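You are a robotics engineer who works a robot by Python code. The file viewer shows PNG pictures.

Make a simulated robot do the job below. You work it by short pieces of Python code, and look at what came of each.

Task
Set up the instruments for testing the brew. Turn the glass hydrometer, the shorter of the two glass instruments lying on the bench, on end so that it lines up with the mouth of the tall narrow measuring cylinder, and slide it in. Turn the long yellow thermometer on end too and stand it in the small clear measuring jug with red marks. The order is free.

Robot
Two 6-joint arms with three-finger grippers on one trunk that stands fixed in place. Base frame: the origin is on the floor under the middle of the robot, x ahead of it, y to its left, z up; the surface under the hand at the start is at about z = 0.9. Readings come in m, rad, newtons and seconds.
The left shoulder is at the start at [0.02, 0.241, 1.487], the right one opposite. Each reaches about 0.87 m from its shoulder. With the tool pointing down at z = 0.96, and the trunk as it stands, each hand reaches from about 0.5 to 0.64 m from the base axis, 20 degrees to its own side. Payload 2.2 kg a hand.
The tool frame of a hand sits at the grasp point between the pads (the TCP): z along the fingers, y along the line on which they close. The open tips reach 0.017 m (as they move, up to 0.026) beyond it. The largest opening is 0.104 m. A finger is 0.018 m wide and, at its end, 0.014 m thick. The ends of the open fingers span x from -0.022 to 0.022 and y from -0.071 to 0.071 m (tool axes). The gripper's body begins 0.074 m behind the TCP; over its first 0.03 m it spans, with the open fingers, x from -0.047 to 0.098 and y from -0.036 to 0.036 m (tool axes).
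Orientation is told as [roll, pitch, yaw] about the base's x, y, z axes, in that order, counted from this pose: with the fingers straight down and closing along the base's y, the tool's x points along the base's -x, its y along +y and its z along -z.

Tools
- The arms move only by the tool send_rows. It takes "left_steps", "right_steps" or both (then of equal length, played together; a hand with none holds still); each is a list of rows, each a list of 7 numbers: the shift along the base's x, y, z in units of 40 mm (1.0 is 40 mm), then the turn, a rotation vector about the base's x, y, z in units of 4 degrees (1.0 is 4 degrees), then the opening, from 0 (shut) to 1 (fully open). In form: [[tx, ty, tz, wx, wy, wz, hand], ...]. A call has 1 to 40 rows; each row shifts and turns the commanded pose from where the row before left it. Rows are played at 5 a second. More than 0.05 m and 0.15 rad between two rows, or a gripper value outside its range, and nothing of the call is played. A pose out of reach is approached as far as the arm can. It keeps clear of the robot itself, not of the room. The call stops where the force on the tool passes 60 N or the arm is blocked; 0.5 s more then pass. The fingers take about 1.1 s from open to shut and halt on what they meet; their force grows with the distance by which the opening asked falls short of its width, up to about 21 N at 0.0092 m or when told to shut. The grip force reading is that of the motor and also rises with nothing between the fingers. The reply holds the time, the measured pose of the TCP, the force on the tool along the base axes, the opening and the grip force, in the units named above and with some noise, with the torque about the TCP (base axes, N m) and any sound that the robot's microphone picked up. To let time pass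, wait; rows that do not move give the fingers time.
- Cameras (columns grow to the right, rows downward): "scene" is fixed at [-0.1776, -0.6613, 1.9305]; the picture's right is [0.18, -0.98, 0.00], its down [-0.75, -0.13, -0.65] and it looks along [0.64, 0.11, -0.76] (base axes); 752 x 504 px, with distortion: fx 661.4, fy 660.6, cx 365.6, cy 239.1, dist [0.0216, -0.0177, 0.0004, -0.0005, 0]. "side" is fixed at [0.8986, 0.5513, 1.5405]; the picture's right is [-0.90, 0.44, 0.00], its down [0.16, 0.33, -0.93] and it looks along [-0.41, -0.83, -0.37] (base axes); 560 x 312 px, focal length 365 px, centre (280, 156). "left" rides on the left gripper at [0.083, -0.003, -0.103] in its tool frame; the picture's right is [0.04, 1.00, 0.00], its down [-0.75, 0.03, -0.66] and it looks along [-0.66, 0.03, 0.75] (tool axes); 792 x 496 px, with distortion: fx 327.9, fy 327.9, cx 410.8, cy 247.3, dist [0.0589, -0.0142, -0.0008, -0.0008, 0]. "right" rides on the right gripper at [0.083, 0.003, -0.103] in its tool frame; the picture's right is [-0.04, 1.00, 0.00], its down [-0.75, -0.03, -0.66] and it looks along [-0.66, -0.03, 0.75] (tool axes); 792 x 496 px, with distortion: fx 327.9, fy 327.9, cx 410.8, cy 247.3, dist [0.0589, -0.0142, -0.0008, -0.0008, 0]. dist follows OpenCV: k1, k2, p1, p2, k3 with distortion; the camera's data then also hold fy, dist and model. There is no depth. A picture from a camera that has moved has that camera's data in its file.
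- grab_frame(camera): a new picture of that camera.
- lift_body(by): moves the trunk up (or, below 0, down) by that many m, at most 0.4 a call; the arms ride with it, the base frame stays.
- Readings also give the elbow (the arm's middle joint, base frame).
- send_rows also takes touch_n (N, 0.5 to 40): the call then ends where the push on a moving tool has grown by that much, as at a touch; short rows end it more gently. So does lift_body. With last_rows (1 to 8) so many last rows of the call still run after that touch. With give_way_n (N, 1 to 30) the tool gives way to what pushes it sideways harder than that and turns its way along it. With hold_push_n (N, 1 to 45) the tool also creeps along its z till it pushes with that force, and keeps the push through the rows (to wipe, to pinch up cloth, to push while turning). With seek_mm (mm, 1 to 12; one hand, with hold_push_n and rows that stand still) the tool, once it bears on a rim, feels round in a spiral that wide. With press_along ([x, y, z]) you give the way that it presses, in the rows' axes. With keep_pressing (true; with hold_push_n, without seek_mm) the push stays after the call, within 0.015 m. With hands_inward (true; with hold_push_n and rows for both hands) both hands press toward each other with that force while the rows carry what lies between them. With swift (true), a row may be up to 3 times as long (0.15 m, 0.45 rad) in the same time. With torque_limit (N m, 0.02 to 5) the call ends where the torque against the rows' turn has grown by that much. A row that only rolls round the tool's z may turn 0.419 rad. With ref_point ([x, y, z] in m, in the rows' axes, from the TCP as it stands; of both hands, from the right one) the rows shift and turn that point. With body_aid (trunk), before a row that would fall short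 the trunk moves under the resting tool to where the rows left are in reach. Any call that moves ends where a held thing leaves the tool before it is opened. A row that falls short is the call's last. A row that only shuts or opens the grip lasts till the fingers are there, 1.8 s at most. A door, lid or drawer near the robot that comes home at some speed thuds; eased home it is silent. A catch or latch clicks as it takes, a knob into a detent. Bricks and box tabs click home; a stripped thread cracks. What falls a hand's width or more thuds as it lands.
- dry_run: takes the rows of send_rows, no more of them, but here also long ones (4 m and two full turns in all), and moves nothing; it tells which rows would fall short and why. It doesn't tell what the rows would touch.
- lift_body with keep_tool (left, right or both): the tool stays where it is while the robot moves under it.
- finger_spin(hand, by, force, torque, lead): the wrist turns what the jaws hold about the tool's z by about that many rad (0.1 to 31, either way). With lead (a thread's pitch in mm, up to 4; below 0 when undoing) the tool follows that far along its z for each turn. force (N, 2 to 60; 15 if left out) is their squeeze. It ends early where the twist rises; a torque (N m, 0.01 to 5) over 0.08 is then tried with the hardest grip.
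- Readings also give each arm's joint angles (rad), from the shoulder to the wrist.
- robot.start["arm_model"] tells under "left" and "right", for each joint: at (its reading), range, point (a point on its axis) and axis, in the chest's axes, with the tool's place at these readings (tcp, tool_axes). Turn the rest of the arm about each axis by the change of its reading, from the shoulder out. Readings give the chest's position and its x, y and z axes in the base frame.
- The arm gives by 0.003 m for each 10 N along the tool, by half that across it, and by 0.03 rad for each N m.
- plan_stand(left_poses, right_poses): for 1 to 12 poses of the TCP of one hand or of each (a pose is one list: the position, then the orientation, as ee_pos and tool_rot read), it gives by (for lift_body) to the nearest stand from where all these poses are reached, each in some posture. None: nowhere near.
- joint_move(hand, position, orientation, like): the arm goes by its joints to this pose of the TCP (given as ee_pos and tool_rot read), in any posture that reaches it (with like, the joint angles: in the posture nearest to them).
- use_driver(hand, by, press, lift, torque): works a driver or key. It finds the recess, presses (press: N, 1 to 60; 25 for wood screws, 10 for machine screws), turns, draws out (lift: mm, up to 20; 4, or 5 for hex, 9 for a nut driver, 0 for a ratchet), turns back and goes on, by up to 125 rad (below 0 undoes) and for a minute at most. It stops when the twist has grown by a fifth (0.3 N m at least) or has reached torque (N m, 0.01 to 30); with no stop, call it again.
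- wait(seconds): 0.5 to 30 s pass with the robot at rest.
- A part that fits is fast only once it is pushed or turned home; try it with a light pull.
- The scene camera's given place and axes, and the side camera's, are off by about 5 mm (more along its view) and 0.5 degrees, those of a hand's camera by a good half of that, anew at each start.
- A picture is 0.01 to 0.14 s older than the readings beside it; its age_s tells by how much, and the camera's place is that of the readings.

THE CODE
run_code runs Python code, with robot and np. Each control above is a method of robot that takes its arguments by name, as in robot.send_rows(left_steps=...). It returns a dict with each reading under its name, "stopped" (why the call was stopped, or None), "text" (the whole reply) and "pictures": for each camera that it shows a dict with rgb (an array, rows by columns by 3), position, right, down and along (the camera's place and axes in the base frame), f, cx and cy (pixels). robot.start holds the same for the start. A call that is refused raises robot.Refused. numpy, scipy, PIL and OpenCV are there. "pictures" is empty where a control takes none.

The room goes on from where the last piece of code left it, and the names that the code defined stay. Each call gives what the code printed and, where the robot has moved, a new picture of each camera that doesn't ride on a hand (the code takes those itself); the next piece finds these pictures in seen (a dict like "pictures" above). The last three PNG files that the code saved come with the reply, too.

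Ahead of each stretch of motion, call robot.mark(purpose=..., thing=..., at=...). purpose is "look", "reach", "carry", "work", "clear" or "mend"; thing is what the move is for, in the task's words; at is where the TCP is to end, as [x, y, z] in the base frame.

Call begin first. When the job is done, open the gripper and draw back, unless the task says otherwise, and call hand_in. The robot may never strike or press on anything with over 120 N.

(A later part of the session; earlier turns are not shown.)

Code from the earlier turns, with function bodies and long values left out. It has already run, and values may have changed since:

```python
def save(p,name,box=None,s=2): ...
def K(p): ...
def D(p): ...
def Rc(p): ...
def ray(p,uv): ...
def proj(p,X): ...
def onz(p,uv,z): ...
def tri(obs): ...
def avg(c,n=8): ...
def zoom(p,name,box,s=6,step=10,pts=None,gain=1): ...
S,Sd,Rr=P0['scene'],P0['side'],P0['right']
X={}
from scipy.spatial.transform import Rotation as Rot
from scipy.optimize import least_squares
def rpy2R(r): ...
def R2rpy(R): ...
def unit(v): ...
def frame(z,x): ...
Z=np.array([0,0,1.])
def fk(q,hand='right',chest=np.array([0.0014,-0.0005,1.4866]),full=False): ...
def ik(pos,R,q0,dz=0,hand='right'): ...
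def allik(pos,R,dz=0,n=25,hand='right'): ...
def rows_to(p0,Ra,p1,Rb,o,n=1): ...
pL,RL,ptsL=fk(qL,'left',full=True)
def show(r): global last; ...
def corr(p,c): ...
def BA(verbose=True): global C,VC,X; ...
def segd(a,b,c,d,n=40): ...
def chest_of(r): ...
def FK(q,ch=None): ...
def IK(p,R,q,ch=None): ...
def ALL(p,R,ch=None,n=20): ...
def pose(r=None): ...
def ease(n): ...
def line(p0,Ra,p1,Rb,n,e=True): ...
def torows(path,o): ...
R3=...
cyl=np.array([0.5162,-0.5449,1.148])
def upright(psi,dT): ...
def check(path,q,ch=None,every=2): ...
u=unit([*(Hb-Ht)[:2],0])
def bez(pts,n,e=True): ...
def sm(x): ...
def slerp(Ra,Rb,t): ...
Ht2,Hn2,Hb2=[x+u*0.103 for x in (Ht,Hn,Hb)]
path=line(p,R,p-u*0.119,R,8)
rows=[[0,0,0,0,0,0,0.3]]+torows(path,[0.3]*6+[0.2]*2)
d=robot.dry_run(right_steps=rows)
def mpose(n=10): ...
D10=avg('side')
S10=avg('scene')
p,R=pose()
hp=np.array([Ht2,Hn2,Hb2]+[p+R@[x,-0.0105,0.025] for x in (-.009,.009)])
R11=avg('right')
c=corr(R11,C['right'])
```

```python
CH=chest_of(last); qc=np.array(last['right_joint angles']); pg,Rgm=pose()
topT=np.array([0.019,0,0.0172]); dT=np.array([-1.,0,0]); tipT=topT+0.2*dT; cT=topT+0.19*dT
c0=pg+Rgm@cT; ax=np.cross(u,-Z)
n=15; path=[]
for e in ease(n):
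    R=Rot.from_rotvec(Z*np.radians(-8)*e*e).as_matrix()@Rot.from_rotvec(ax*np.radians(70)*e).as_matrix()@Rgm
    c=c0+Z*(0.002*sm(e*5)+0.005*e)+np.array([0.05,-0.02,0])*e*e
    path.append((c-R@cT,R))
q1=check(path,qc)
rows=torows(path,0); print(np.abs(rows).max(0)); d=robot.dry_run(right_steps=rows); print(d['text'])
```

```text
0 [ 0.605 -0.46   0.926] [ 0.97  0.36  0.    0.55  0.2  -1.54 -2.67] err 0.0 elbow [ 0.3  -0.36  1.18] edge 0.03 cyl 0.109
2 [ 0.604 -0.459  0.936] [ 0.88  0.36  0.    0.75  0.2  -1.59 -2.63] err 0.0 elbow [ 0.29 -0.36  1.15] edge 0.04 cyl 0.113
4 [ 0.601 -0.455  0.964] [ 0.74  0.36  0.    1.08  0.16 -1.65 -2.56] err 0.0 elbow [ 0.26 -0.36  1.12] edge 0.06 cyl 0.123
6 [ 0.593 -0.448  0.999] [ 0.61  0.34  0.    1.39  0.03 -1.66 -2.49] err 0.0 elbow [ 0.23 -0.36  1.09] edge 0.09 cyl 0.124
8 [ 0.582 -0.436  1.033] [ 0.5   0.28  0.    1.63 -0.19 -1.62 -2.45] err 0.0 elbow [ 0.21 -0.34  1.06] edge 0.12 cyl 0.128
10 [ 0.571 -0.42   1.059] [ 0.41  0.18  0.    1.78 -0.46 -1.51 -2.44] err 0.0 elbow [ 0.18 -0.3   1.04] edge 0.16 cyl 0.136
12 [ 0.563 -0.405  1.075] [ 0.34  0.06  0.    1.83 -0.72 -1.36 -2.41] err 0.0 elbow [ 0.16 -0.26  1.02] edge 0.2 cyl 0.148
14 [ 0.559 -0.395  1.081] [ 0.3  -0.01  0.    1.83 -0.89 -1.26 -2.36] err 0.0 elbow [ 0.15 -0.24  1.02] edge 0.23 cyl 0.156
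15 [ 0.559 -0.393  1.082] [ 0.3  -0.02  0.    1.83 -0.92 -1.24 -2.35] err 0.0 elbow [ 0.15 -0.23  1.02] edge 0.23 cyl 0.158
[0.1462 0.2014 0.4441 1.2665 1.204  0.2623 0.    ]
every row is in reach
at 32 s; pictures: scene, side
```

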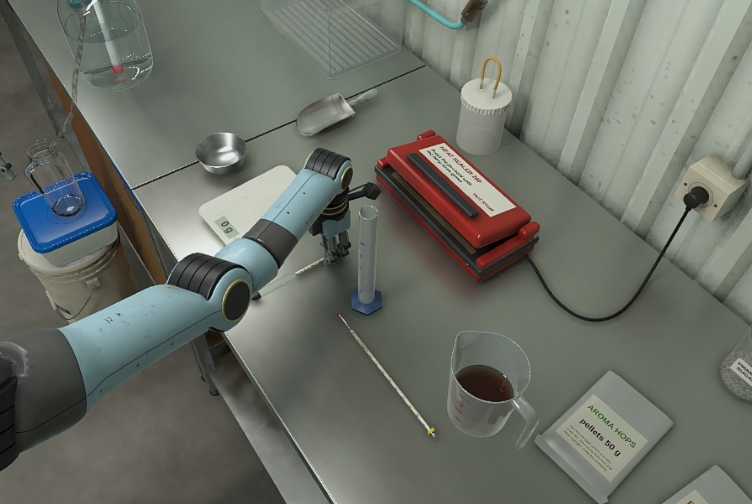

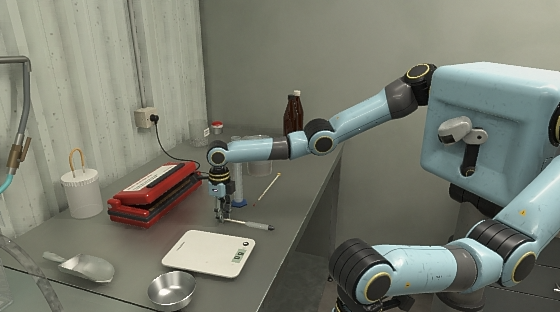

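```python
Ru=upright(np.radians(-55),dT); pin=np.array([*cyl[:2],0.992])-Ru@tipT
robot.mark(purpose='carry',thing='glass hydrometer',at=pin.tolist())
show(robot.send_rows(right_steps=rows))
R12=avg('right');p,R=pose()
hp=np.array([p+R@(topT+s*dT) for s in (0,0.1,0.2)])
zoom(R12,'a.png',(310,90,530,400),4,20,proj(corr(R12,C['right']),hp),1.0)
D12=avg('side'); zoom(D12,'b.png',(190,110,330,240),8,10,proj(corr(D12,C['side']),hp))
```

```text
{'stopped': None, 't': 35.4, 'right_ee_pos': [0.5592, -0.3919, 1.0813], 'right_tool_rot': [0.01, 1.227, 2.238], 'right_wrist_force': [-0.9, 0.6, -0.6], 'right_moment': [-0.05, -0.04, 0.04], 'right_opening': 0.0058, 'right_finger_force': 19.9, 'right_joint angles': [0.298, -0.023, 0.0, 1.827, -0.923, -1.241, -2.353], 'right_elbow': [0.1469, -0.2331, 1.0137], 'chest position': [0.0046, 0.0006, 1.3369]}
{"right joints allow a turn about the tool's z of": [5.236, -0.524]}
at 35 s; pictures: scene, side, a.png, b.png
```

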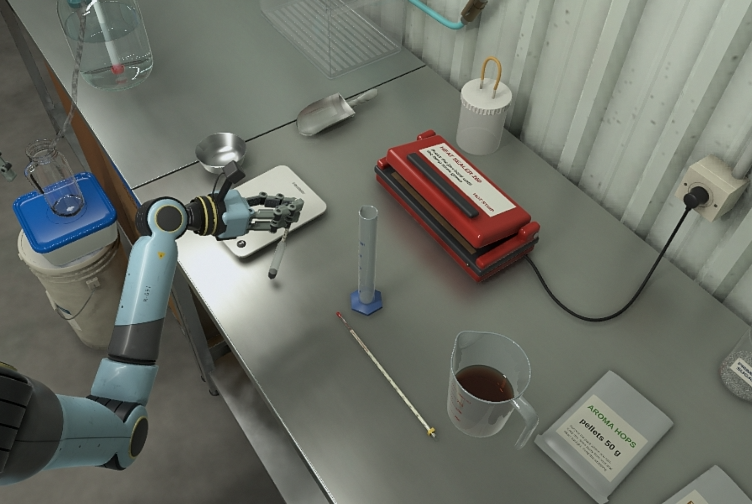

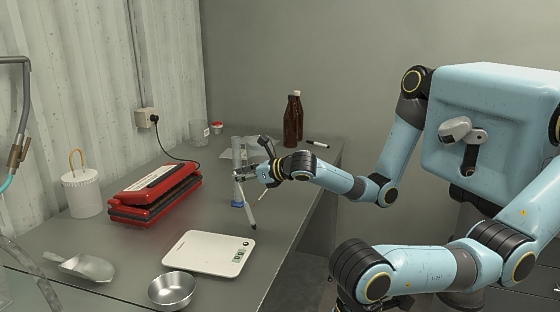

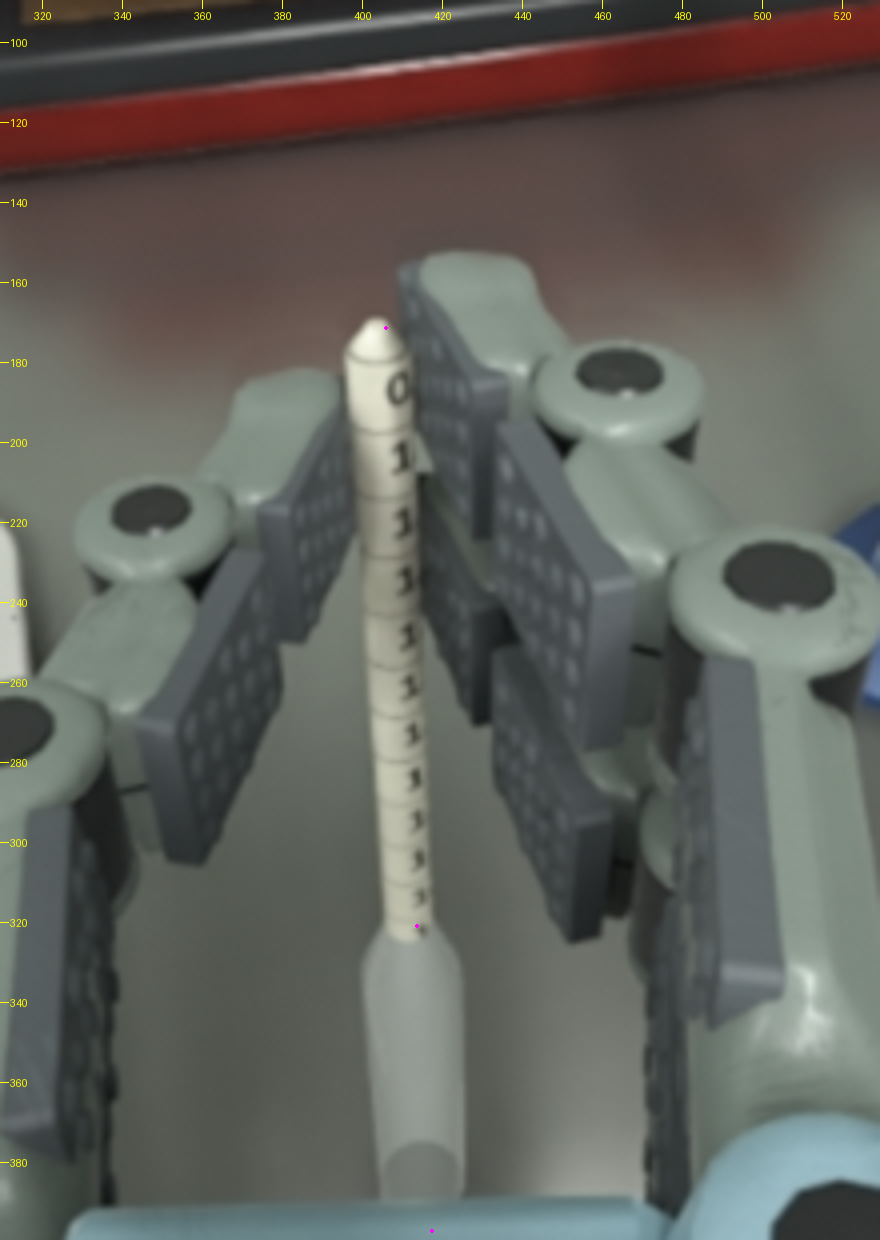

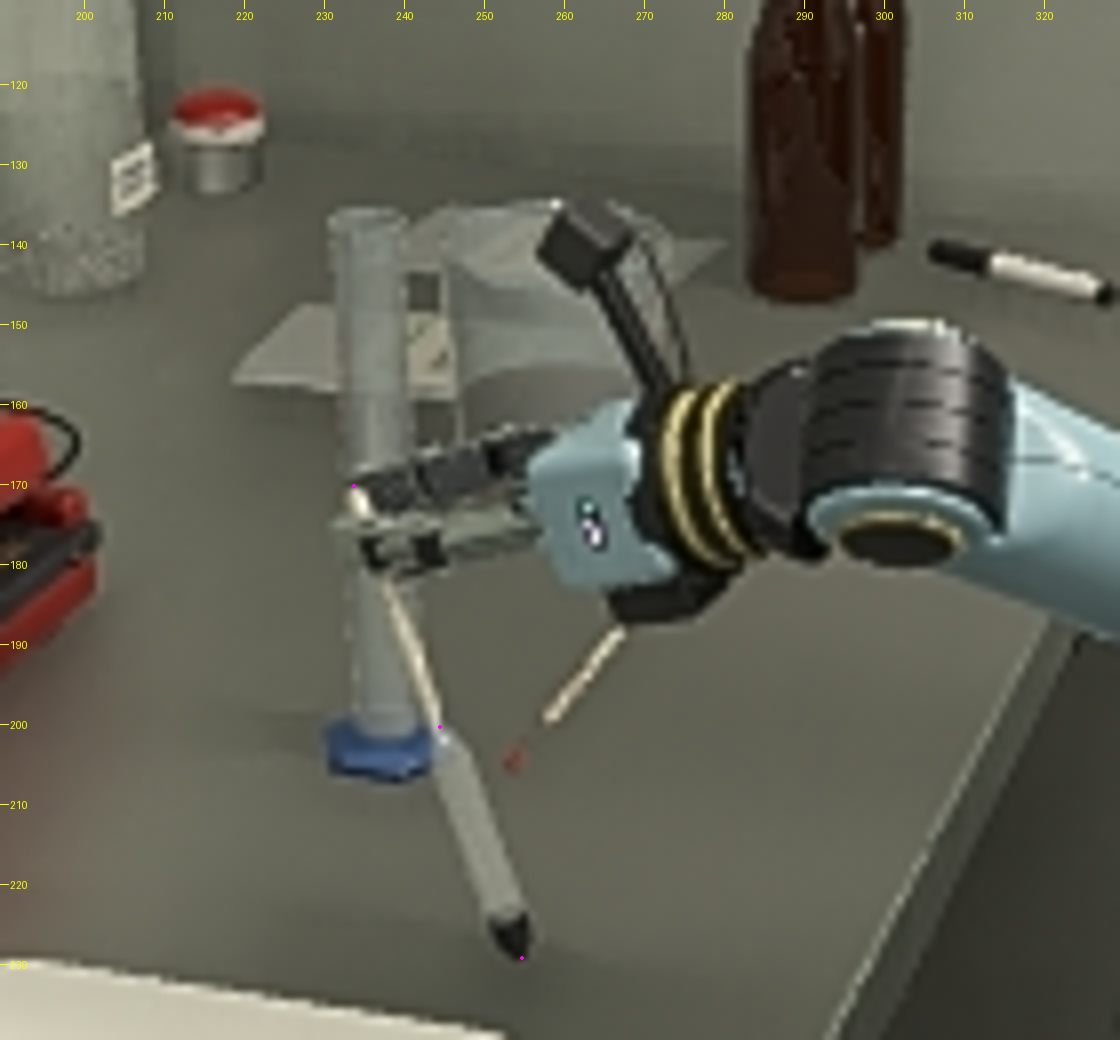

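```python
p,R=pose(); t0=p+R@tipT
Ru=upright(np.radians(-57),dT)
tE=np.array([*cyl[:2],1.164])
ps,ts=bez([t0,t0+[0.01,-0.03,0.15],np.array([0.535,-0.44,1.21]),tE+[0,0,0.035],tE],17)
path=[]
for x,t in zip(ps,ts):
    Rr_=slerp(R,Ru,sm(t/0.7)); path.append((x-Rr_@tipT,Rr_))
for x in ps[8:]: print(np.linalg.norm((x-cyl)[:2]).round(3),x[2].round(3),end=' | ')
print()
q1=check(path,np.array(last['right_joint angles']))
check(line(*path[-1],path[-1][0]-Z*0.175,Ru,4),q1)
rows=torows(path,0); print(np.abs(rows).max(0)); d=robot.dry_run(right_steps=rows+[[0,0,-1.1,0,0,0,0]]*4); print(d['text'])
if 'short' not in d['text']:
    show(robot.send_rows(right_steps=rows))
    def views(tag=''):
        global Rh,Dh,Sh
        p,R=pose(); Rh=avg('right');Dh=avg('side');Sh=avg('scene')
        hp=np.array([p+R@(topT+s*dT) for s in (0,0.1,0.2)]+[cyl+[0,0,z] for z in (0,-0.05,-0.1)]+[cyl+[0.0148*np.cos(a),0.0148*np.sin(a),0] for a in np.linspace(0,6.28,13)])
        zoom(Rh,'a.png',(360,290,470,410),8,10,proj(corr(Rh,C['right']),hp),1.0)
        zoom(Dh,'b.png',(200,65,280,165),10,10,proj(corr(Dh,C['side']),hp))
        zoom(Sh,'c.png',(325,85,405,245),7,10,proj(corr(Sh,C['scene']),hp))
    views()
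```

```text
0.103 1.134 | 0.08 1.158 | 0.058 1.173 | 0.039 1.181 | 0.022 1.182 | 0.011 1.179 | 0.004 1.174 | 0.001 1.169 | 0.0 1.165 | 0.0 1.164 | 
0 [ 0.559 -0.392  1.081] [ 0.3  -0.02  0.    1.82 -0.93 -1.24 -2.35] err 0.0 elbow [ 0.15 -0.23  1.02] edge 0.23 cyl 0.159
2 [ 0.56  -0.396  1.104] [ 0.33 -0.01  0.    1.86 -0.9  -1.28 -2.4 ] err 0.0 elbow [ 0.16 -0.24  1.02] edge 0.22 cyl 0.155
4 [ 0.559 -0.407  1.166] [ 0.42  0.02  0.    1.93 -0.87 -1.37 -2.51] err 0.0 elbow [ 0.19 -0.25  1.03] edge 0.2 cyl 0.146
6 [ 0.549 -0.421  1.246] [ 0.52  0.06  0.    2.01 -0.88 -1.43 -2.63] err 0.0 elbow [ 0.22 -0.26  1.05] edge 0.16 cyl 0.161
8 [ 0.533 -0.443  1.315] [ 0.6   0.13  0.    2.07 -0.88 -1.44 -2.71] err 0.0 elbow [ 0.24 -0.28  1.07] edge 0.13 cyl 0.197
10 [ 0.517 -0.474  1.354] [ 0.63  0.27  0.    2.1  -0.81 -1.46 -2.7 ] err 0.0 elbow [ 0.24 -0.33  1.08] edge 0.1 cyl 0.218
12 [ 0.511 -0.508  1.363] [ 0.62  0.44  0.    2.1  -0.68 -1.51 -2.62] err 0.0 elbow [ 0.23 -0.39  1.1 ] edge 0.07 cyl 0.219
14 [ 0.508 -0.527  1.355] [ 0.58  0.54  0.    2.09 -0.61 -1.51 -2.55] err 0.0 elbow [ 0.21 -0.42  1.1 ] edge 0.06 cyl 0.208
16 [ 0.507 -0.53   1.346] [ 0.55  0.56  0.    2.09 -0.6  -1.5  -2.51] err 0.0 elbow [ 0.2  -0.42  1.1 ] edge 0.06 cyl 0.199
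17 [ 0.507 -0.53   1.345] [ 0.55  0.56  0.    2.09 -0.6  -1.5  -2.51] err 0.0 elbow [ 0.2  -0.42  1.1 ] edge 0.06 cyl 0.198
0 [ 0.507 -0.53   1.345] [ 0.55  0.56  0.    2.09 -0.6  -1.5  -2.51] err 0.0 elbow [ 0.2  -0.42  1.1 ] edge 0.06 cyl 0.198
2 [ 0.507 -0.53   1.257] [ 0.33  0.53  0.    2.06 -0.7  -1.38 -2.31] err 0.0 elbow [ 0.15 -0.41  1.07] edge 0.11 cyl 0.111
4 [ 0.507 -0.53   1.17 ] [ 0.18  0.46  0.    1.96 -0.85 -1.24 -2.11] err 0.0 elbow [ 0.1  -0.39  1.04] edge 0.15 cyl 0.028
[0.2205 0.4563 1.0141 0.7156 0.518  0.2067 0.    ]
every row is in reach
{'stopped': None, 't': 39.0, 'right_ee_pos': [0.5058, -0.5324, 1.3459], 'right_tool_rot': [-0.984, 1.563, 1.162], 'right_wrist_force': [0.4, -0.3, -0.5], 'right_moment': [-0.04, 0.0, 0.0], 'right_opening': 0.0058, 'right_finger_force': 20.5, 'right_joint angles': [0.552, 0.557, 0.0, 2.091, -0.6, -1.506, -2.506], 'right_elbow': [0.1998, -0.4213, 1.1033], 'chest position': [0.0045, 0.0004, 1.3369]}
{"right joints allow a turn about the tool's z of": [5.411, -0.349]}
at 39 s; pictures: scene, side, a.png, b.png, c.png
```

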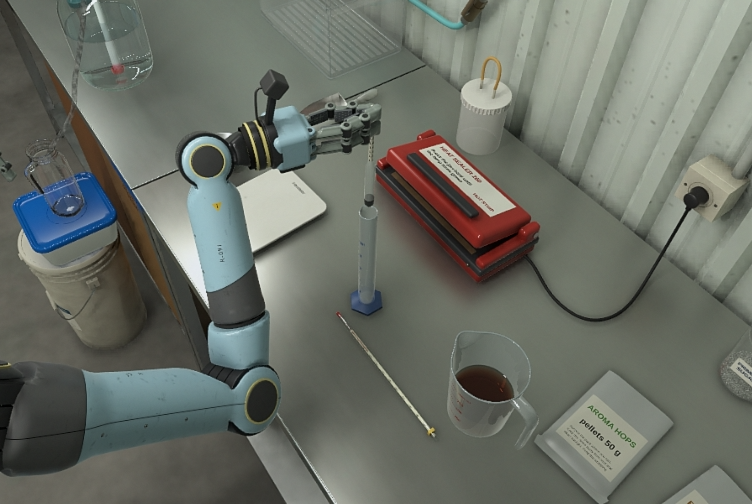

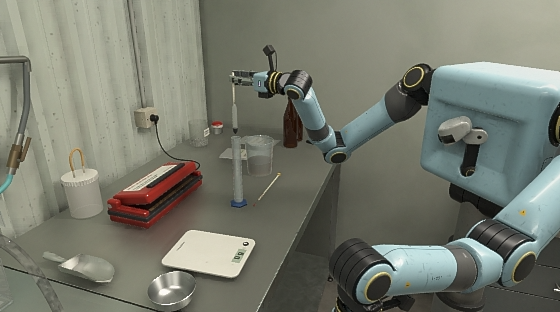

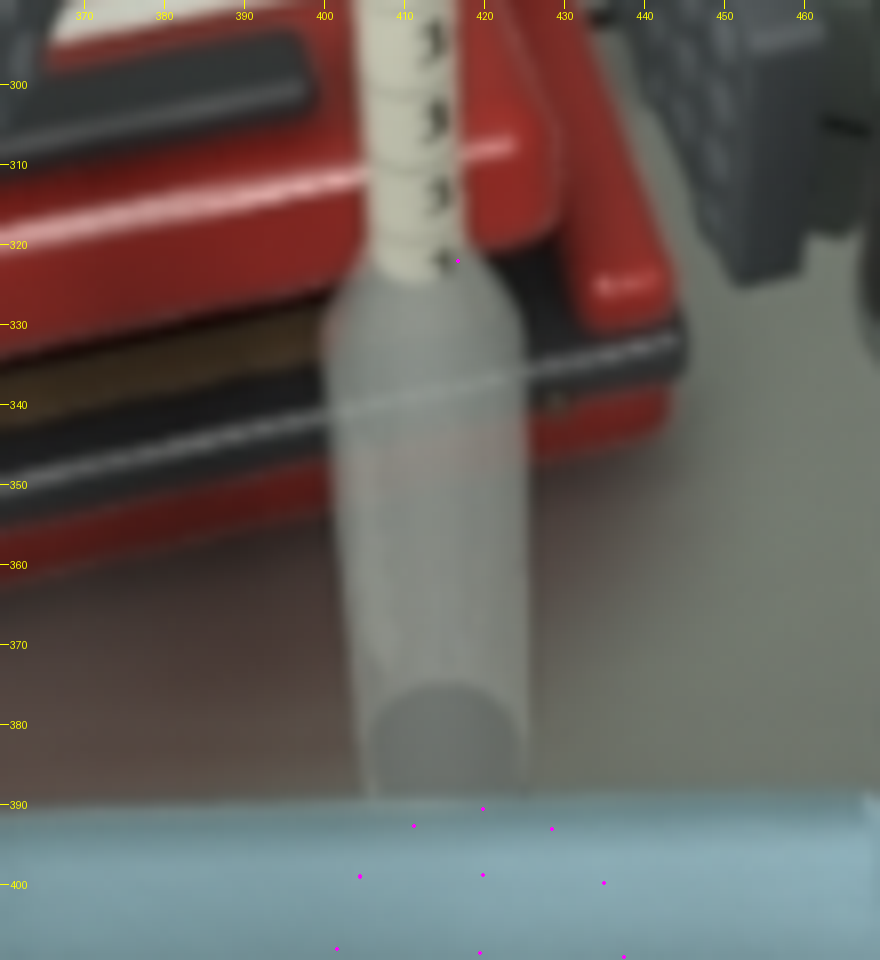

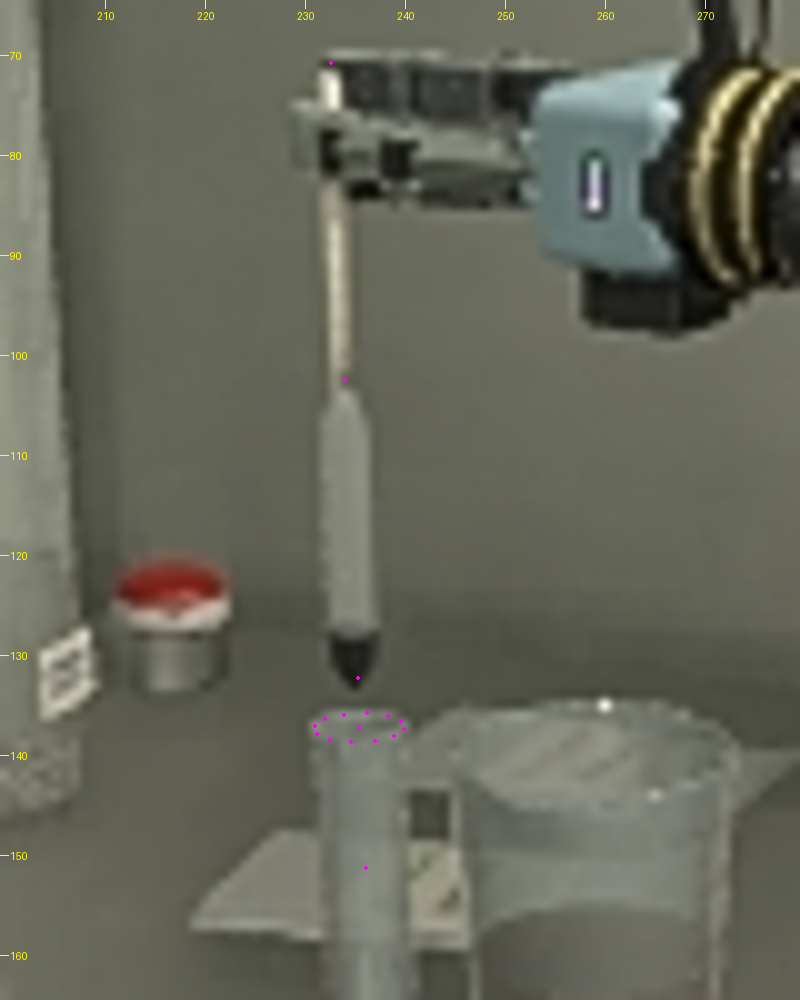

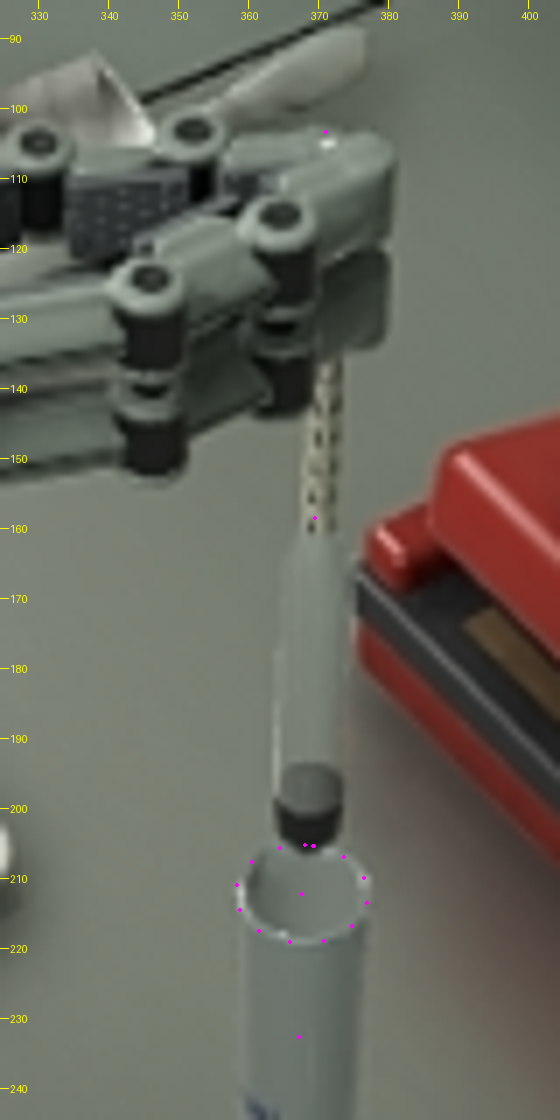

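```python
cs,cd=corr(Sh,C['scene']),corr(Dh,C['side'])
M={}
for k,a_,b_ in [('ballast',(368.7,196.7),(234.7,127.8)),('neck',(370.2,160.3),(233.6,103.2)),('top',(371.4,105),(232.4,71.5)),('mouth',(367.8,212),(235.4,137.3))]:
    M[k],e=tri([(cs,a_),(cd,b_)]);print(k,M[k],e)
print(pose()[1],Ru)
print(tri([(VC['S'],(366.1,297)),(corr(R3,C['right']),(608.5,340))]))
```

```text
ballast [ 0.5177 -0.5455  1.1813] [array([-0.3,  0.4]), array([-0.2, -0.1])]
neck [ 0.5158 -0.5476  1.2619] [array([ 0.3, -0.4]), array([0.2, 0.1])]
top [ 0.5155 -0.5475  1.3623] [array([ 0.1, -0.3]), array([0.1, 0.1])]
mouth [ 0.5165 -0.545   1.148 ] [array([-0.1,  0.1]), array([-0.1, -0. ])]
[[-0.0031 -0.8391  0.544 ]
 [-0.0072 -0.544  -0.8391]
 [ 1.     -0.0065 -0.0043]] [[ 0.     -0.8387  0.5446]
 [ 0.     -0.5446 -0.8387]
 [ 1.      0.      0.    ]]
(array([ 0.5163, -0.5449,  0.9134]), [array([-0.1, -0. ]), array([ 0.3, -0.2])])
at 39 s; pictures: none, as the robot has not moved
```

```python
p,R=pose(); n=20
pe=np.array([p[0]+0.0,p[1]+0.0022,1.1745]); path=[]
for i,e in enumerate(ease(n)):
    k=sm(i/4); path.append((np.array([*(p+(pe-p)*k)[:2],p[2]+(pe[2]-p[2])*e]),slerp(R,Ru,k*0.8)))
robot.mark(purpose='carry',thing='glass hydrometer',at=pe.tolist())
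show(robot.send_rows(right_steps=torows(path,0)))
p,R=pose(); Rh=avg('right');Dh=avg('side');Sh=avg('scene')
hp=np.array([p+R@(topT+s*dT) for s in (0,0.1,0.2)]+[cyl+[0.0148*np.cos(a),0.0148*np.sin(a),0] for a in np.linspace(0,6.28,13)])
zoom(Rh,'a.png',(310,120,530,400),4,20,proj(corr(Rh,C['right']),hp),1.0)
zoom(Dh,'b.png',(200,110,290,215),10,10,proj(corr(Dh,C['side']),hp))
zoom(Sh,'c.png',(325,170,405,325),7,10,proj(corr(Sh,C['scene']),hp))
```

```text
{'stopped': None, 't': 43.2, 'right_ee_pos': [0.5074, -0.5285, 1.1728], 'right_tool_rot': [1.642, 1.567, -2.496], 'right_wrist_force': [-0.9, 0.5, -0.6], 'right_moment': [0.04, -0.01, 0.01], 'right_opening': 0.0058, 'right_finger_force': 20.6, 'right_joint angles': [0.188, 0.452, 0.0, 1.965, -0.852, -1.244, -2.133], 'right_elbow': [0.1058, -0.3938, 1.036], 'chest position': [0.0045, 0.0005, 1.3369]}
{"right joints allow a turn about the tool's z of": [5.061, -0.873]}
at 43 s; pictures: scene, side, a.png, b.png, c.png
```

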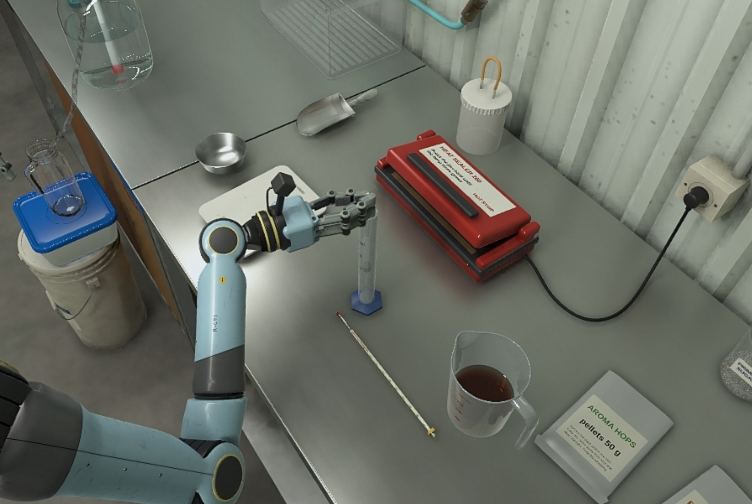

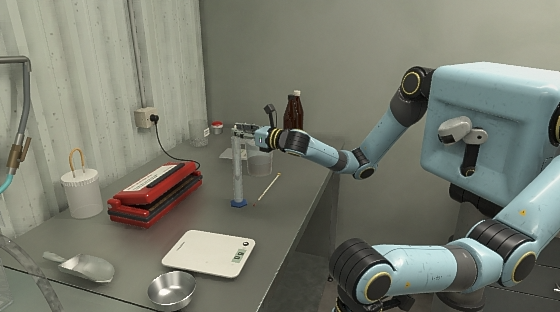

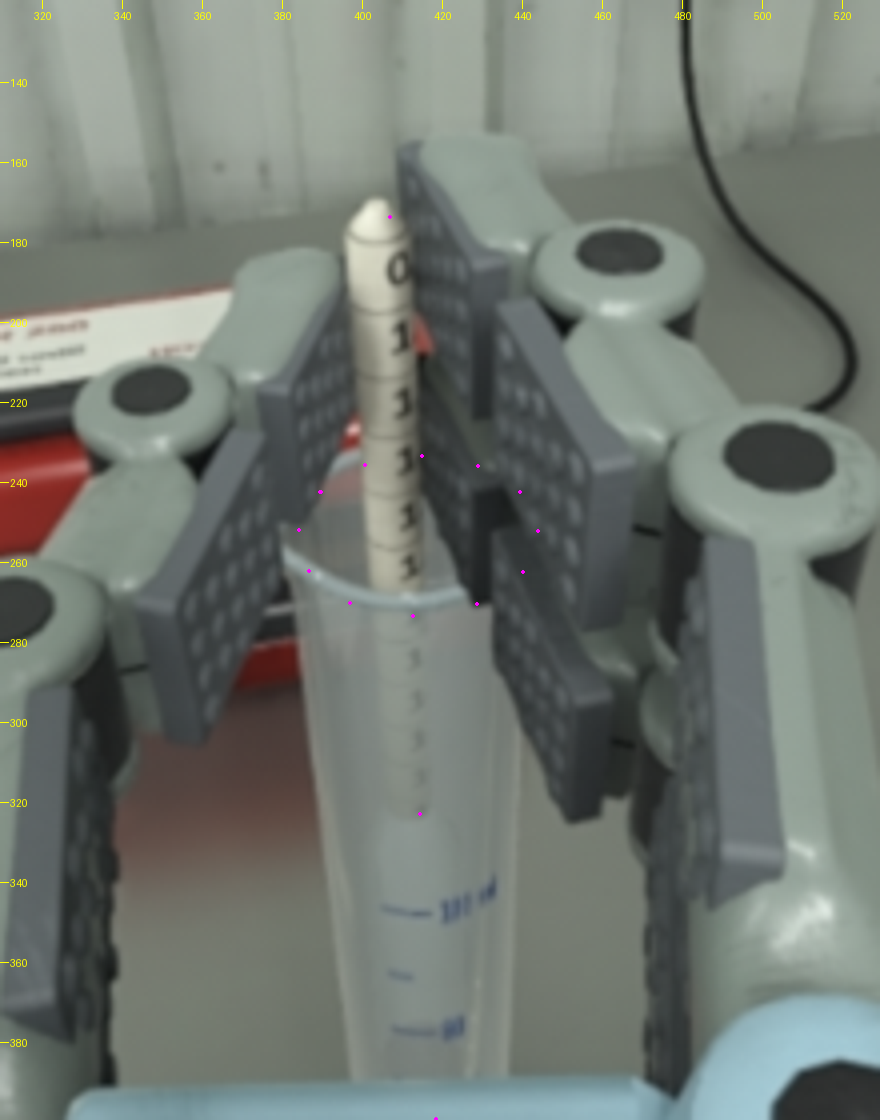

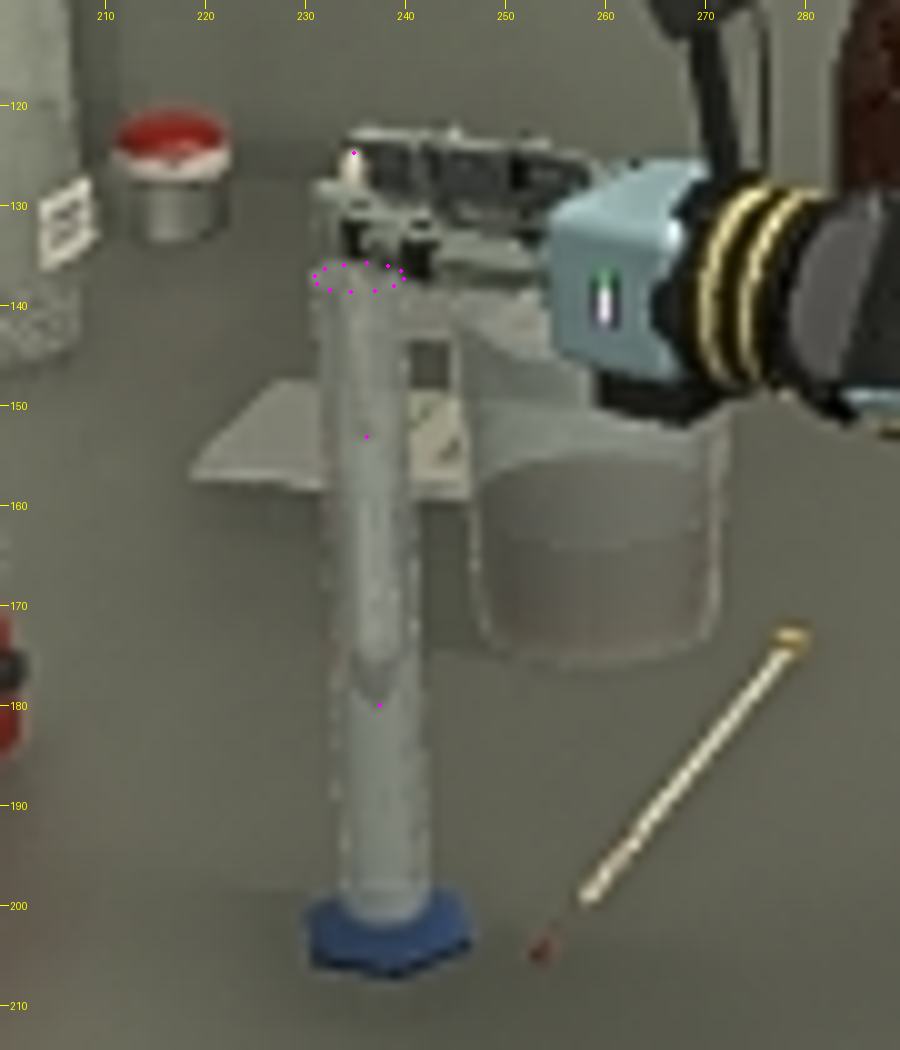

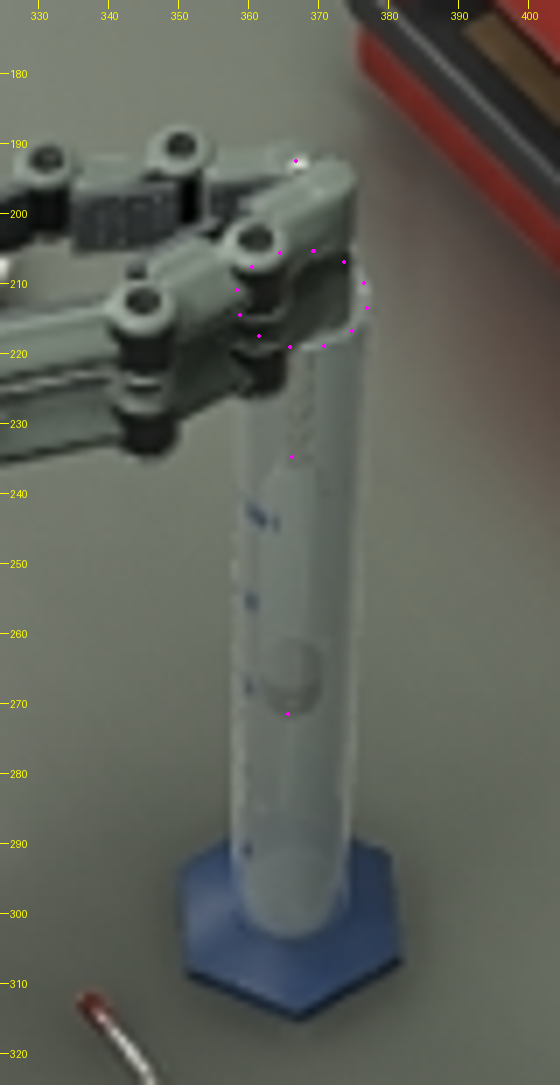

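```python
robot.mark(purpose='clear',thing='glass hydrometer',at=pose()[0].tolist())
r=robot.send_rows(right_steps=[[0,0,0,0,0,0,0.13]]); show(r); print(r['text'][-400:])
Rh=avg('right');Dh=avg('side');Sh=avg('scene')
save(Rh,'a.png')
zoom(Dh,'b.png',(200,110,290,215),10,10)
zoom(Sh,'c.png',(325,170,405,325),7,10)
```

```text
{'stopped': None, 't': 44.0, 'right_ee_pos': [0.5075, -0.5288, 1.1729], 'right_tool_rot': [1.455, 1.564, -2.685], 'right_wrist_force': [0.1, -0.2, -0.4], 'right_moment': [-0.02, -0.01, -0.01], 'right_opening': 0.0139, 'right_finger_force': 0.2, 'right_joint angles': [0.19, 0.454, 0.0, 1.965, -0.85, -1.246, -2.133], 'right_elbow': [0.1087, -0.3919, 1.038], 'chest position': [0.0045, 0.0006, 1.3369]}
{'left_mean force': [0.18, 0.04, 0.15], 'right_mean force': [-0.1, 0.07, 0.05], "right joints allow a turn about the tool's z of": [5.061, -0.873]}
.01, -0.01]
right_opening: 0.0139
right_finger_force: 0.2
right_joint angles: [0.19, 0.454, 0.0, 1.965, -0.85, -1.246, -2.133]
right_elbow: [0.1087, -0.3919, 1.038]
right joints allow a turn about the tool's z of: [5.061, -0.873]
trunk travel left (down, up): [-0.529, 0.213]
chest position: [0.0045, 0.0006, 1.3369]
chest axes: [[0.9999, 0.0, -0.0139], [0.0, 1.0, 0.0001], [0.0139, -0.0001, 0.9999]]
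at 44 s; pictures: scene, side, a.png, b.png, c.png
```

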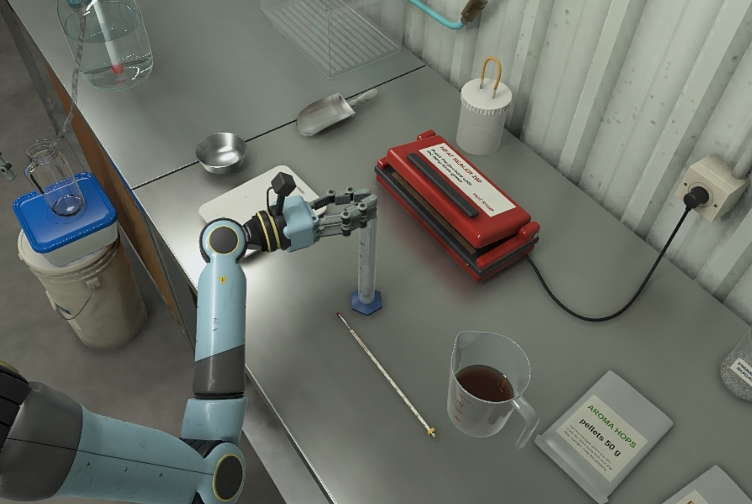

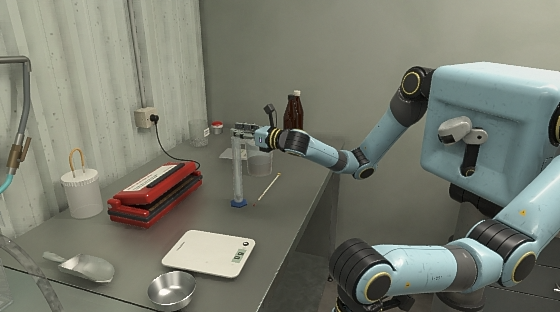

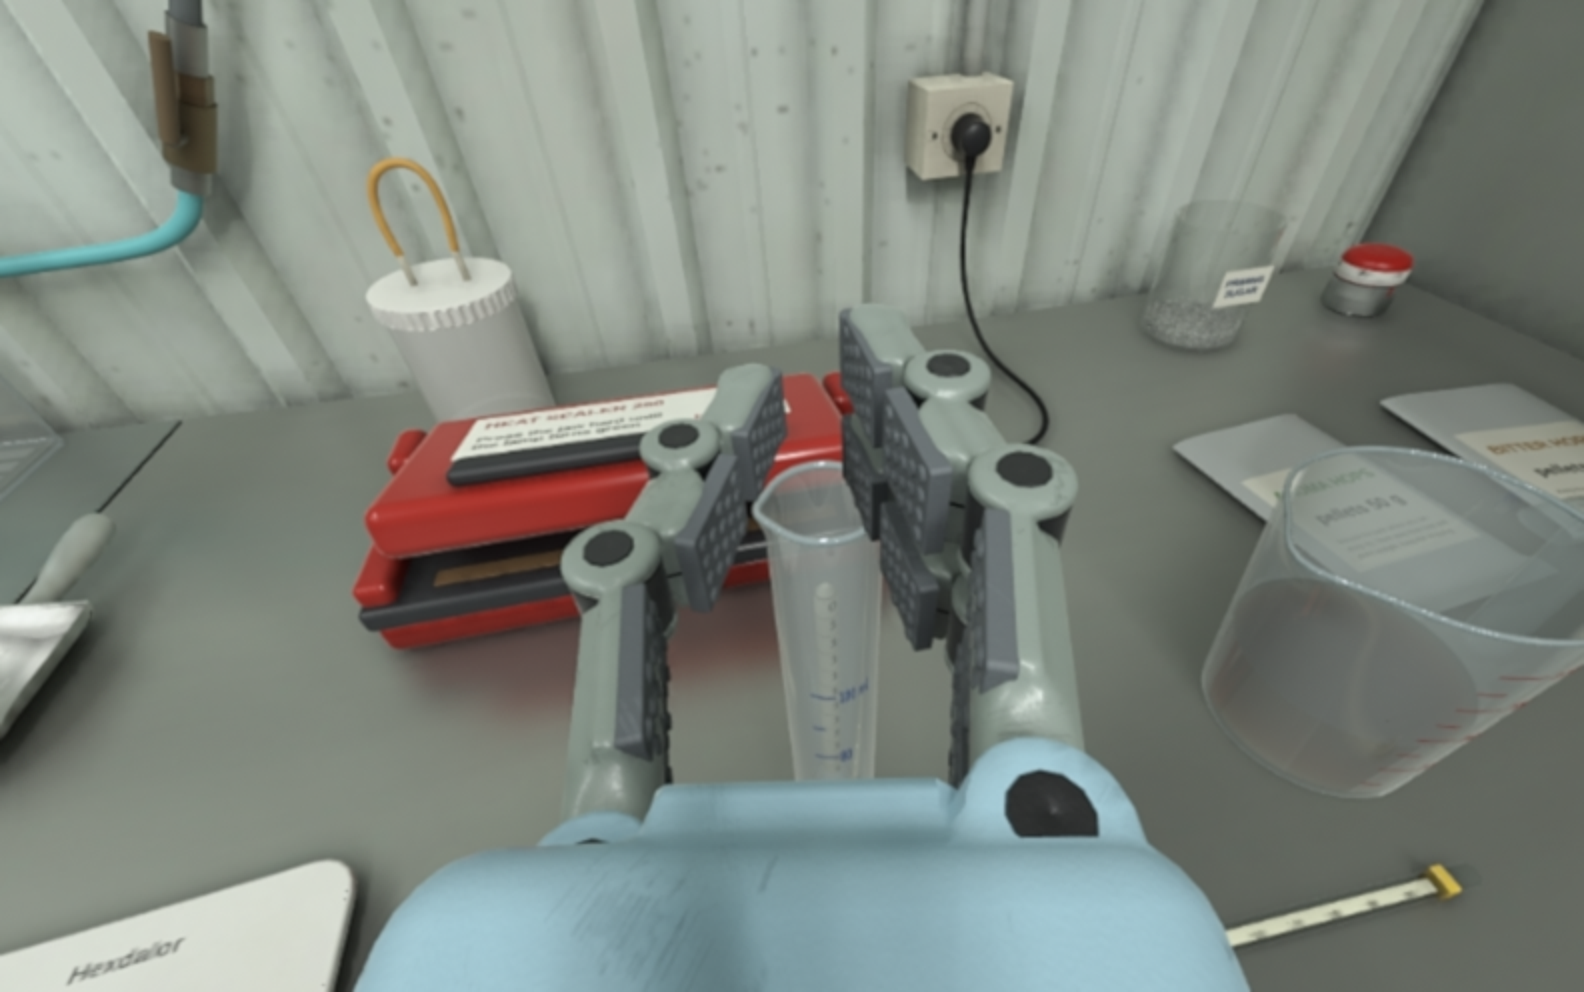

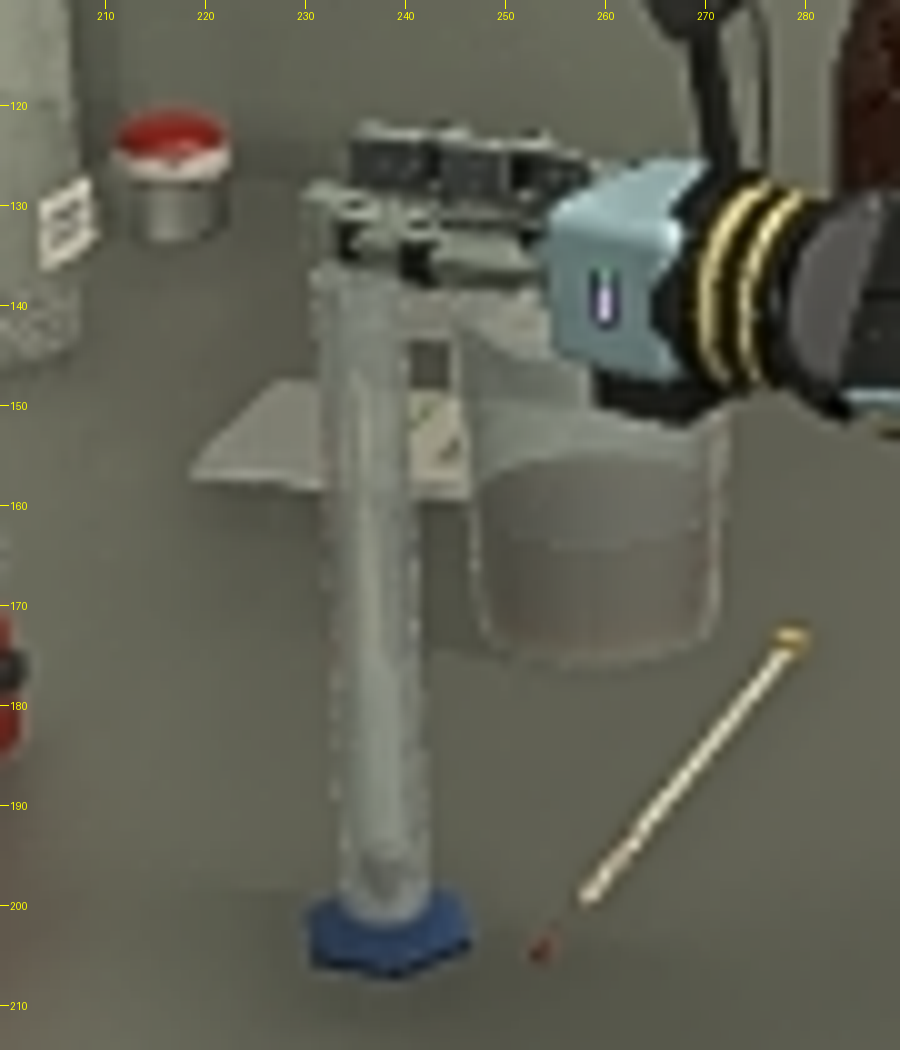

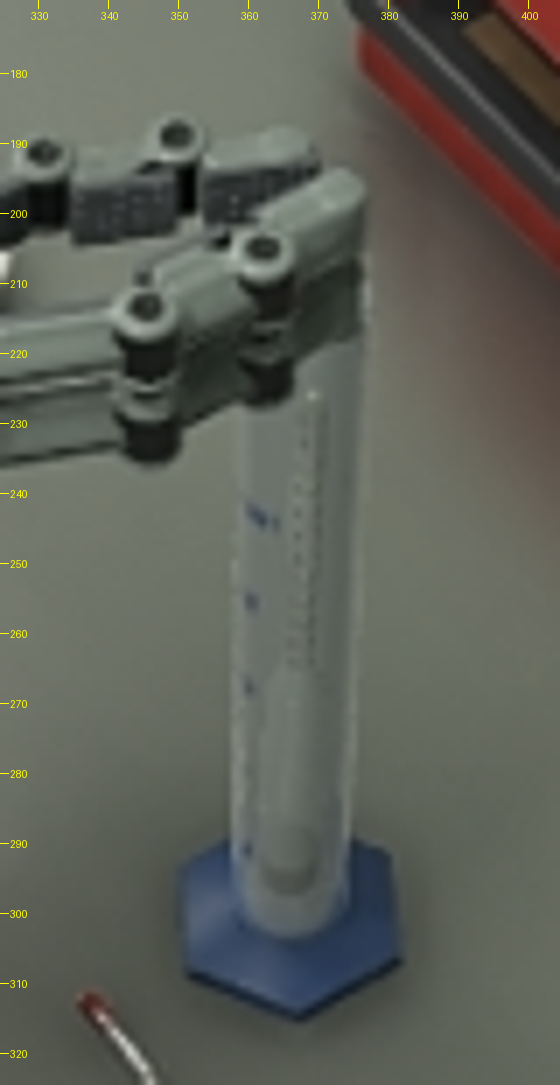

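```python
R13=Rh; c13=corr(R13,C['right'])
rim=[(VC['S'],uv) for uv in [(451,363),(455,378),(465,390.5),(480,399.5),(495,402.5),(510,399.5),(524,388),(529.5,372),(527,357),(513,341.5),(500,335)]]
rim+=[(VC['R1'],uv) for uv in [(790,179),(770,195),(750,204),(730,206),(715,202.5),(745,113),(765,105),(785,103.5)]]
rim+=[(VC['R0'],uv) for uv in [(38,9),(56,28.5),(80,46.5),(100,56.5)]]
rim+=[(c13,(x/2-.25,y/2-.25)) for x,y in [(1400,605),(1500,633),(1570,641),(1400,450),(1480,467),(1550,497)]]
def f(x): return [np.linalg.norm(onz(p,uv,x[2])[:2]-x[:2])-x[3] for p,uv in rim]
s=least_squares(f,[0.345,-0.76,1.045,0.058]);print(s.x,np.round(s.fun*1000,1)); J=s.x
circ=lambda c,r,z:[[c[0]+r*np.cos(a),c[1]+r*np.sin(a),z] for a in np.linspace(0,6.28,40)]
pts=np.array(circ(J,J[3],J[2])+circ(J,0.052,0.903)+[X['th_collar'],X['th_bulb']])
zoom(R13,'a.png',(590,210,792,480),5,20,proj(c13,pts))
zoom(S,'b.png',(410,315,550,460),6,10,proj(VC['S'],pts))
box=[pL+RL@[x,y,z] for x in (-.03,.03) for y in (-.036,.036) for z in (-.074,-.12)]+[pL+RL@[.032*np.cos(a),.032*np.sin(a),-.15] for a in np.linspace(0,6.28,30)]+[pL+RL@[.083,-.003,-.103]]
zoom(Sd,'c.png',(320,150,460,280),7,20,proj(VC['D'],np.array(box)))
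w=unit([*(X['th_bulb']-X['th_collar'])[:2],0]); nj=np.cross(w,Z); d=np.array([*J[:2],0])-X['th_collar']; print(w,d@w,d@nj)
```

```text
[ 0.3395 -0.7635  1.044   0.0585] [-0.6 -0.8 -0.7 -0.1  0.5  0.1 -0.7 -0.3  1.1 -0.3 -0.9  0.5  1.   1.4
  0.5  0.2 -0.9  0.   0.7  0.3 -0.1 -0.2  0.8  2.8 -1.4 -1.5  0.2 -0.2
 -1.3]
[0.7071 0.7071 0.    ] -0.008999658144069611 0.0901567279285095
at 44 s; pictures: a.png, b.png, c.png
```

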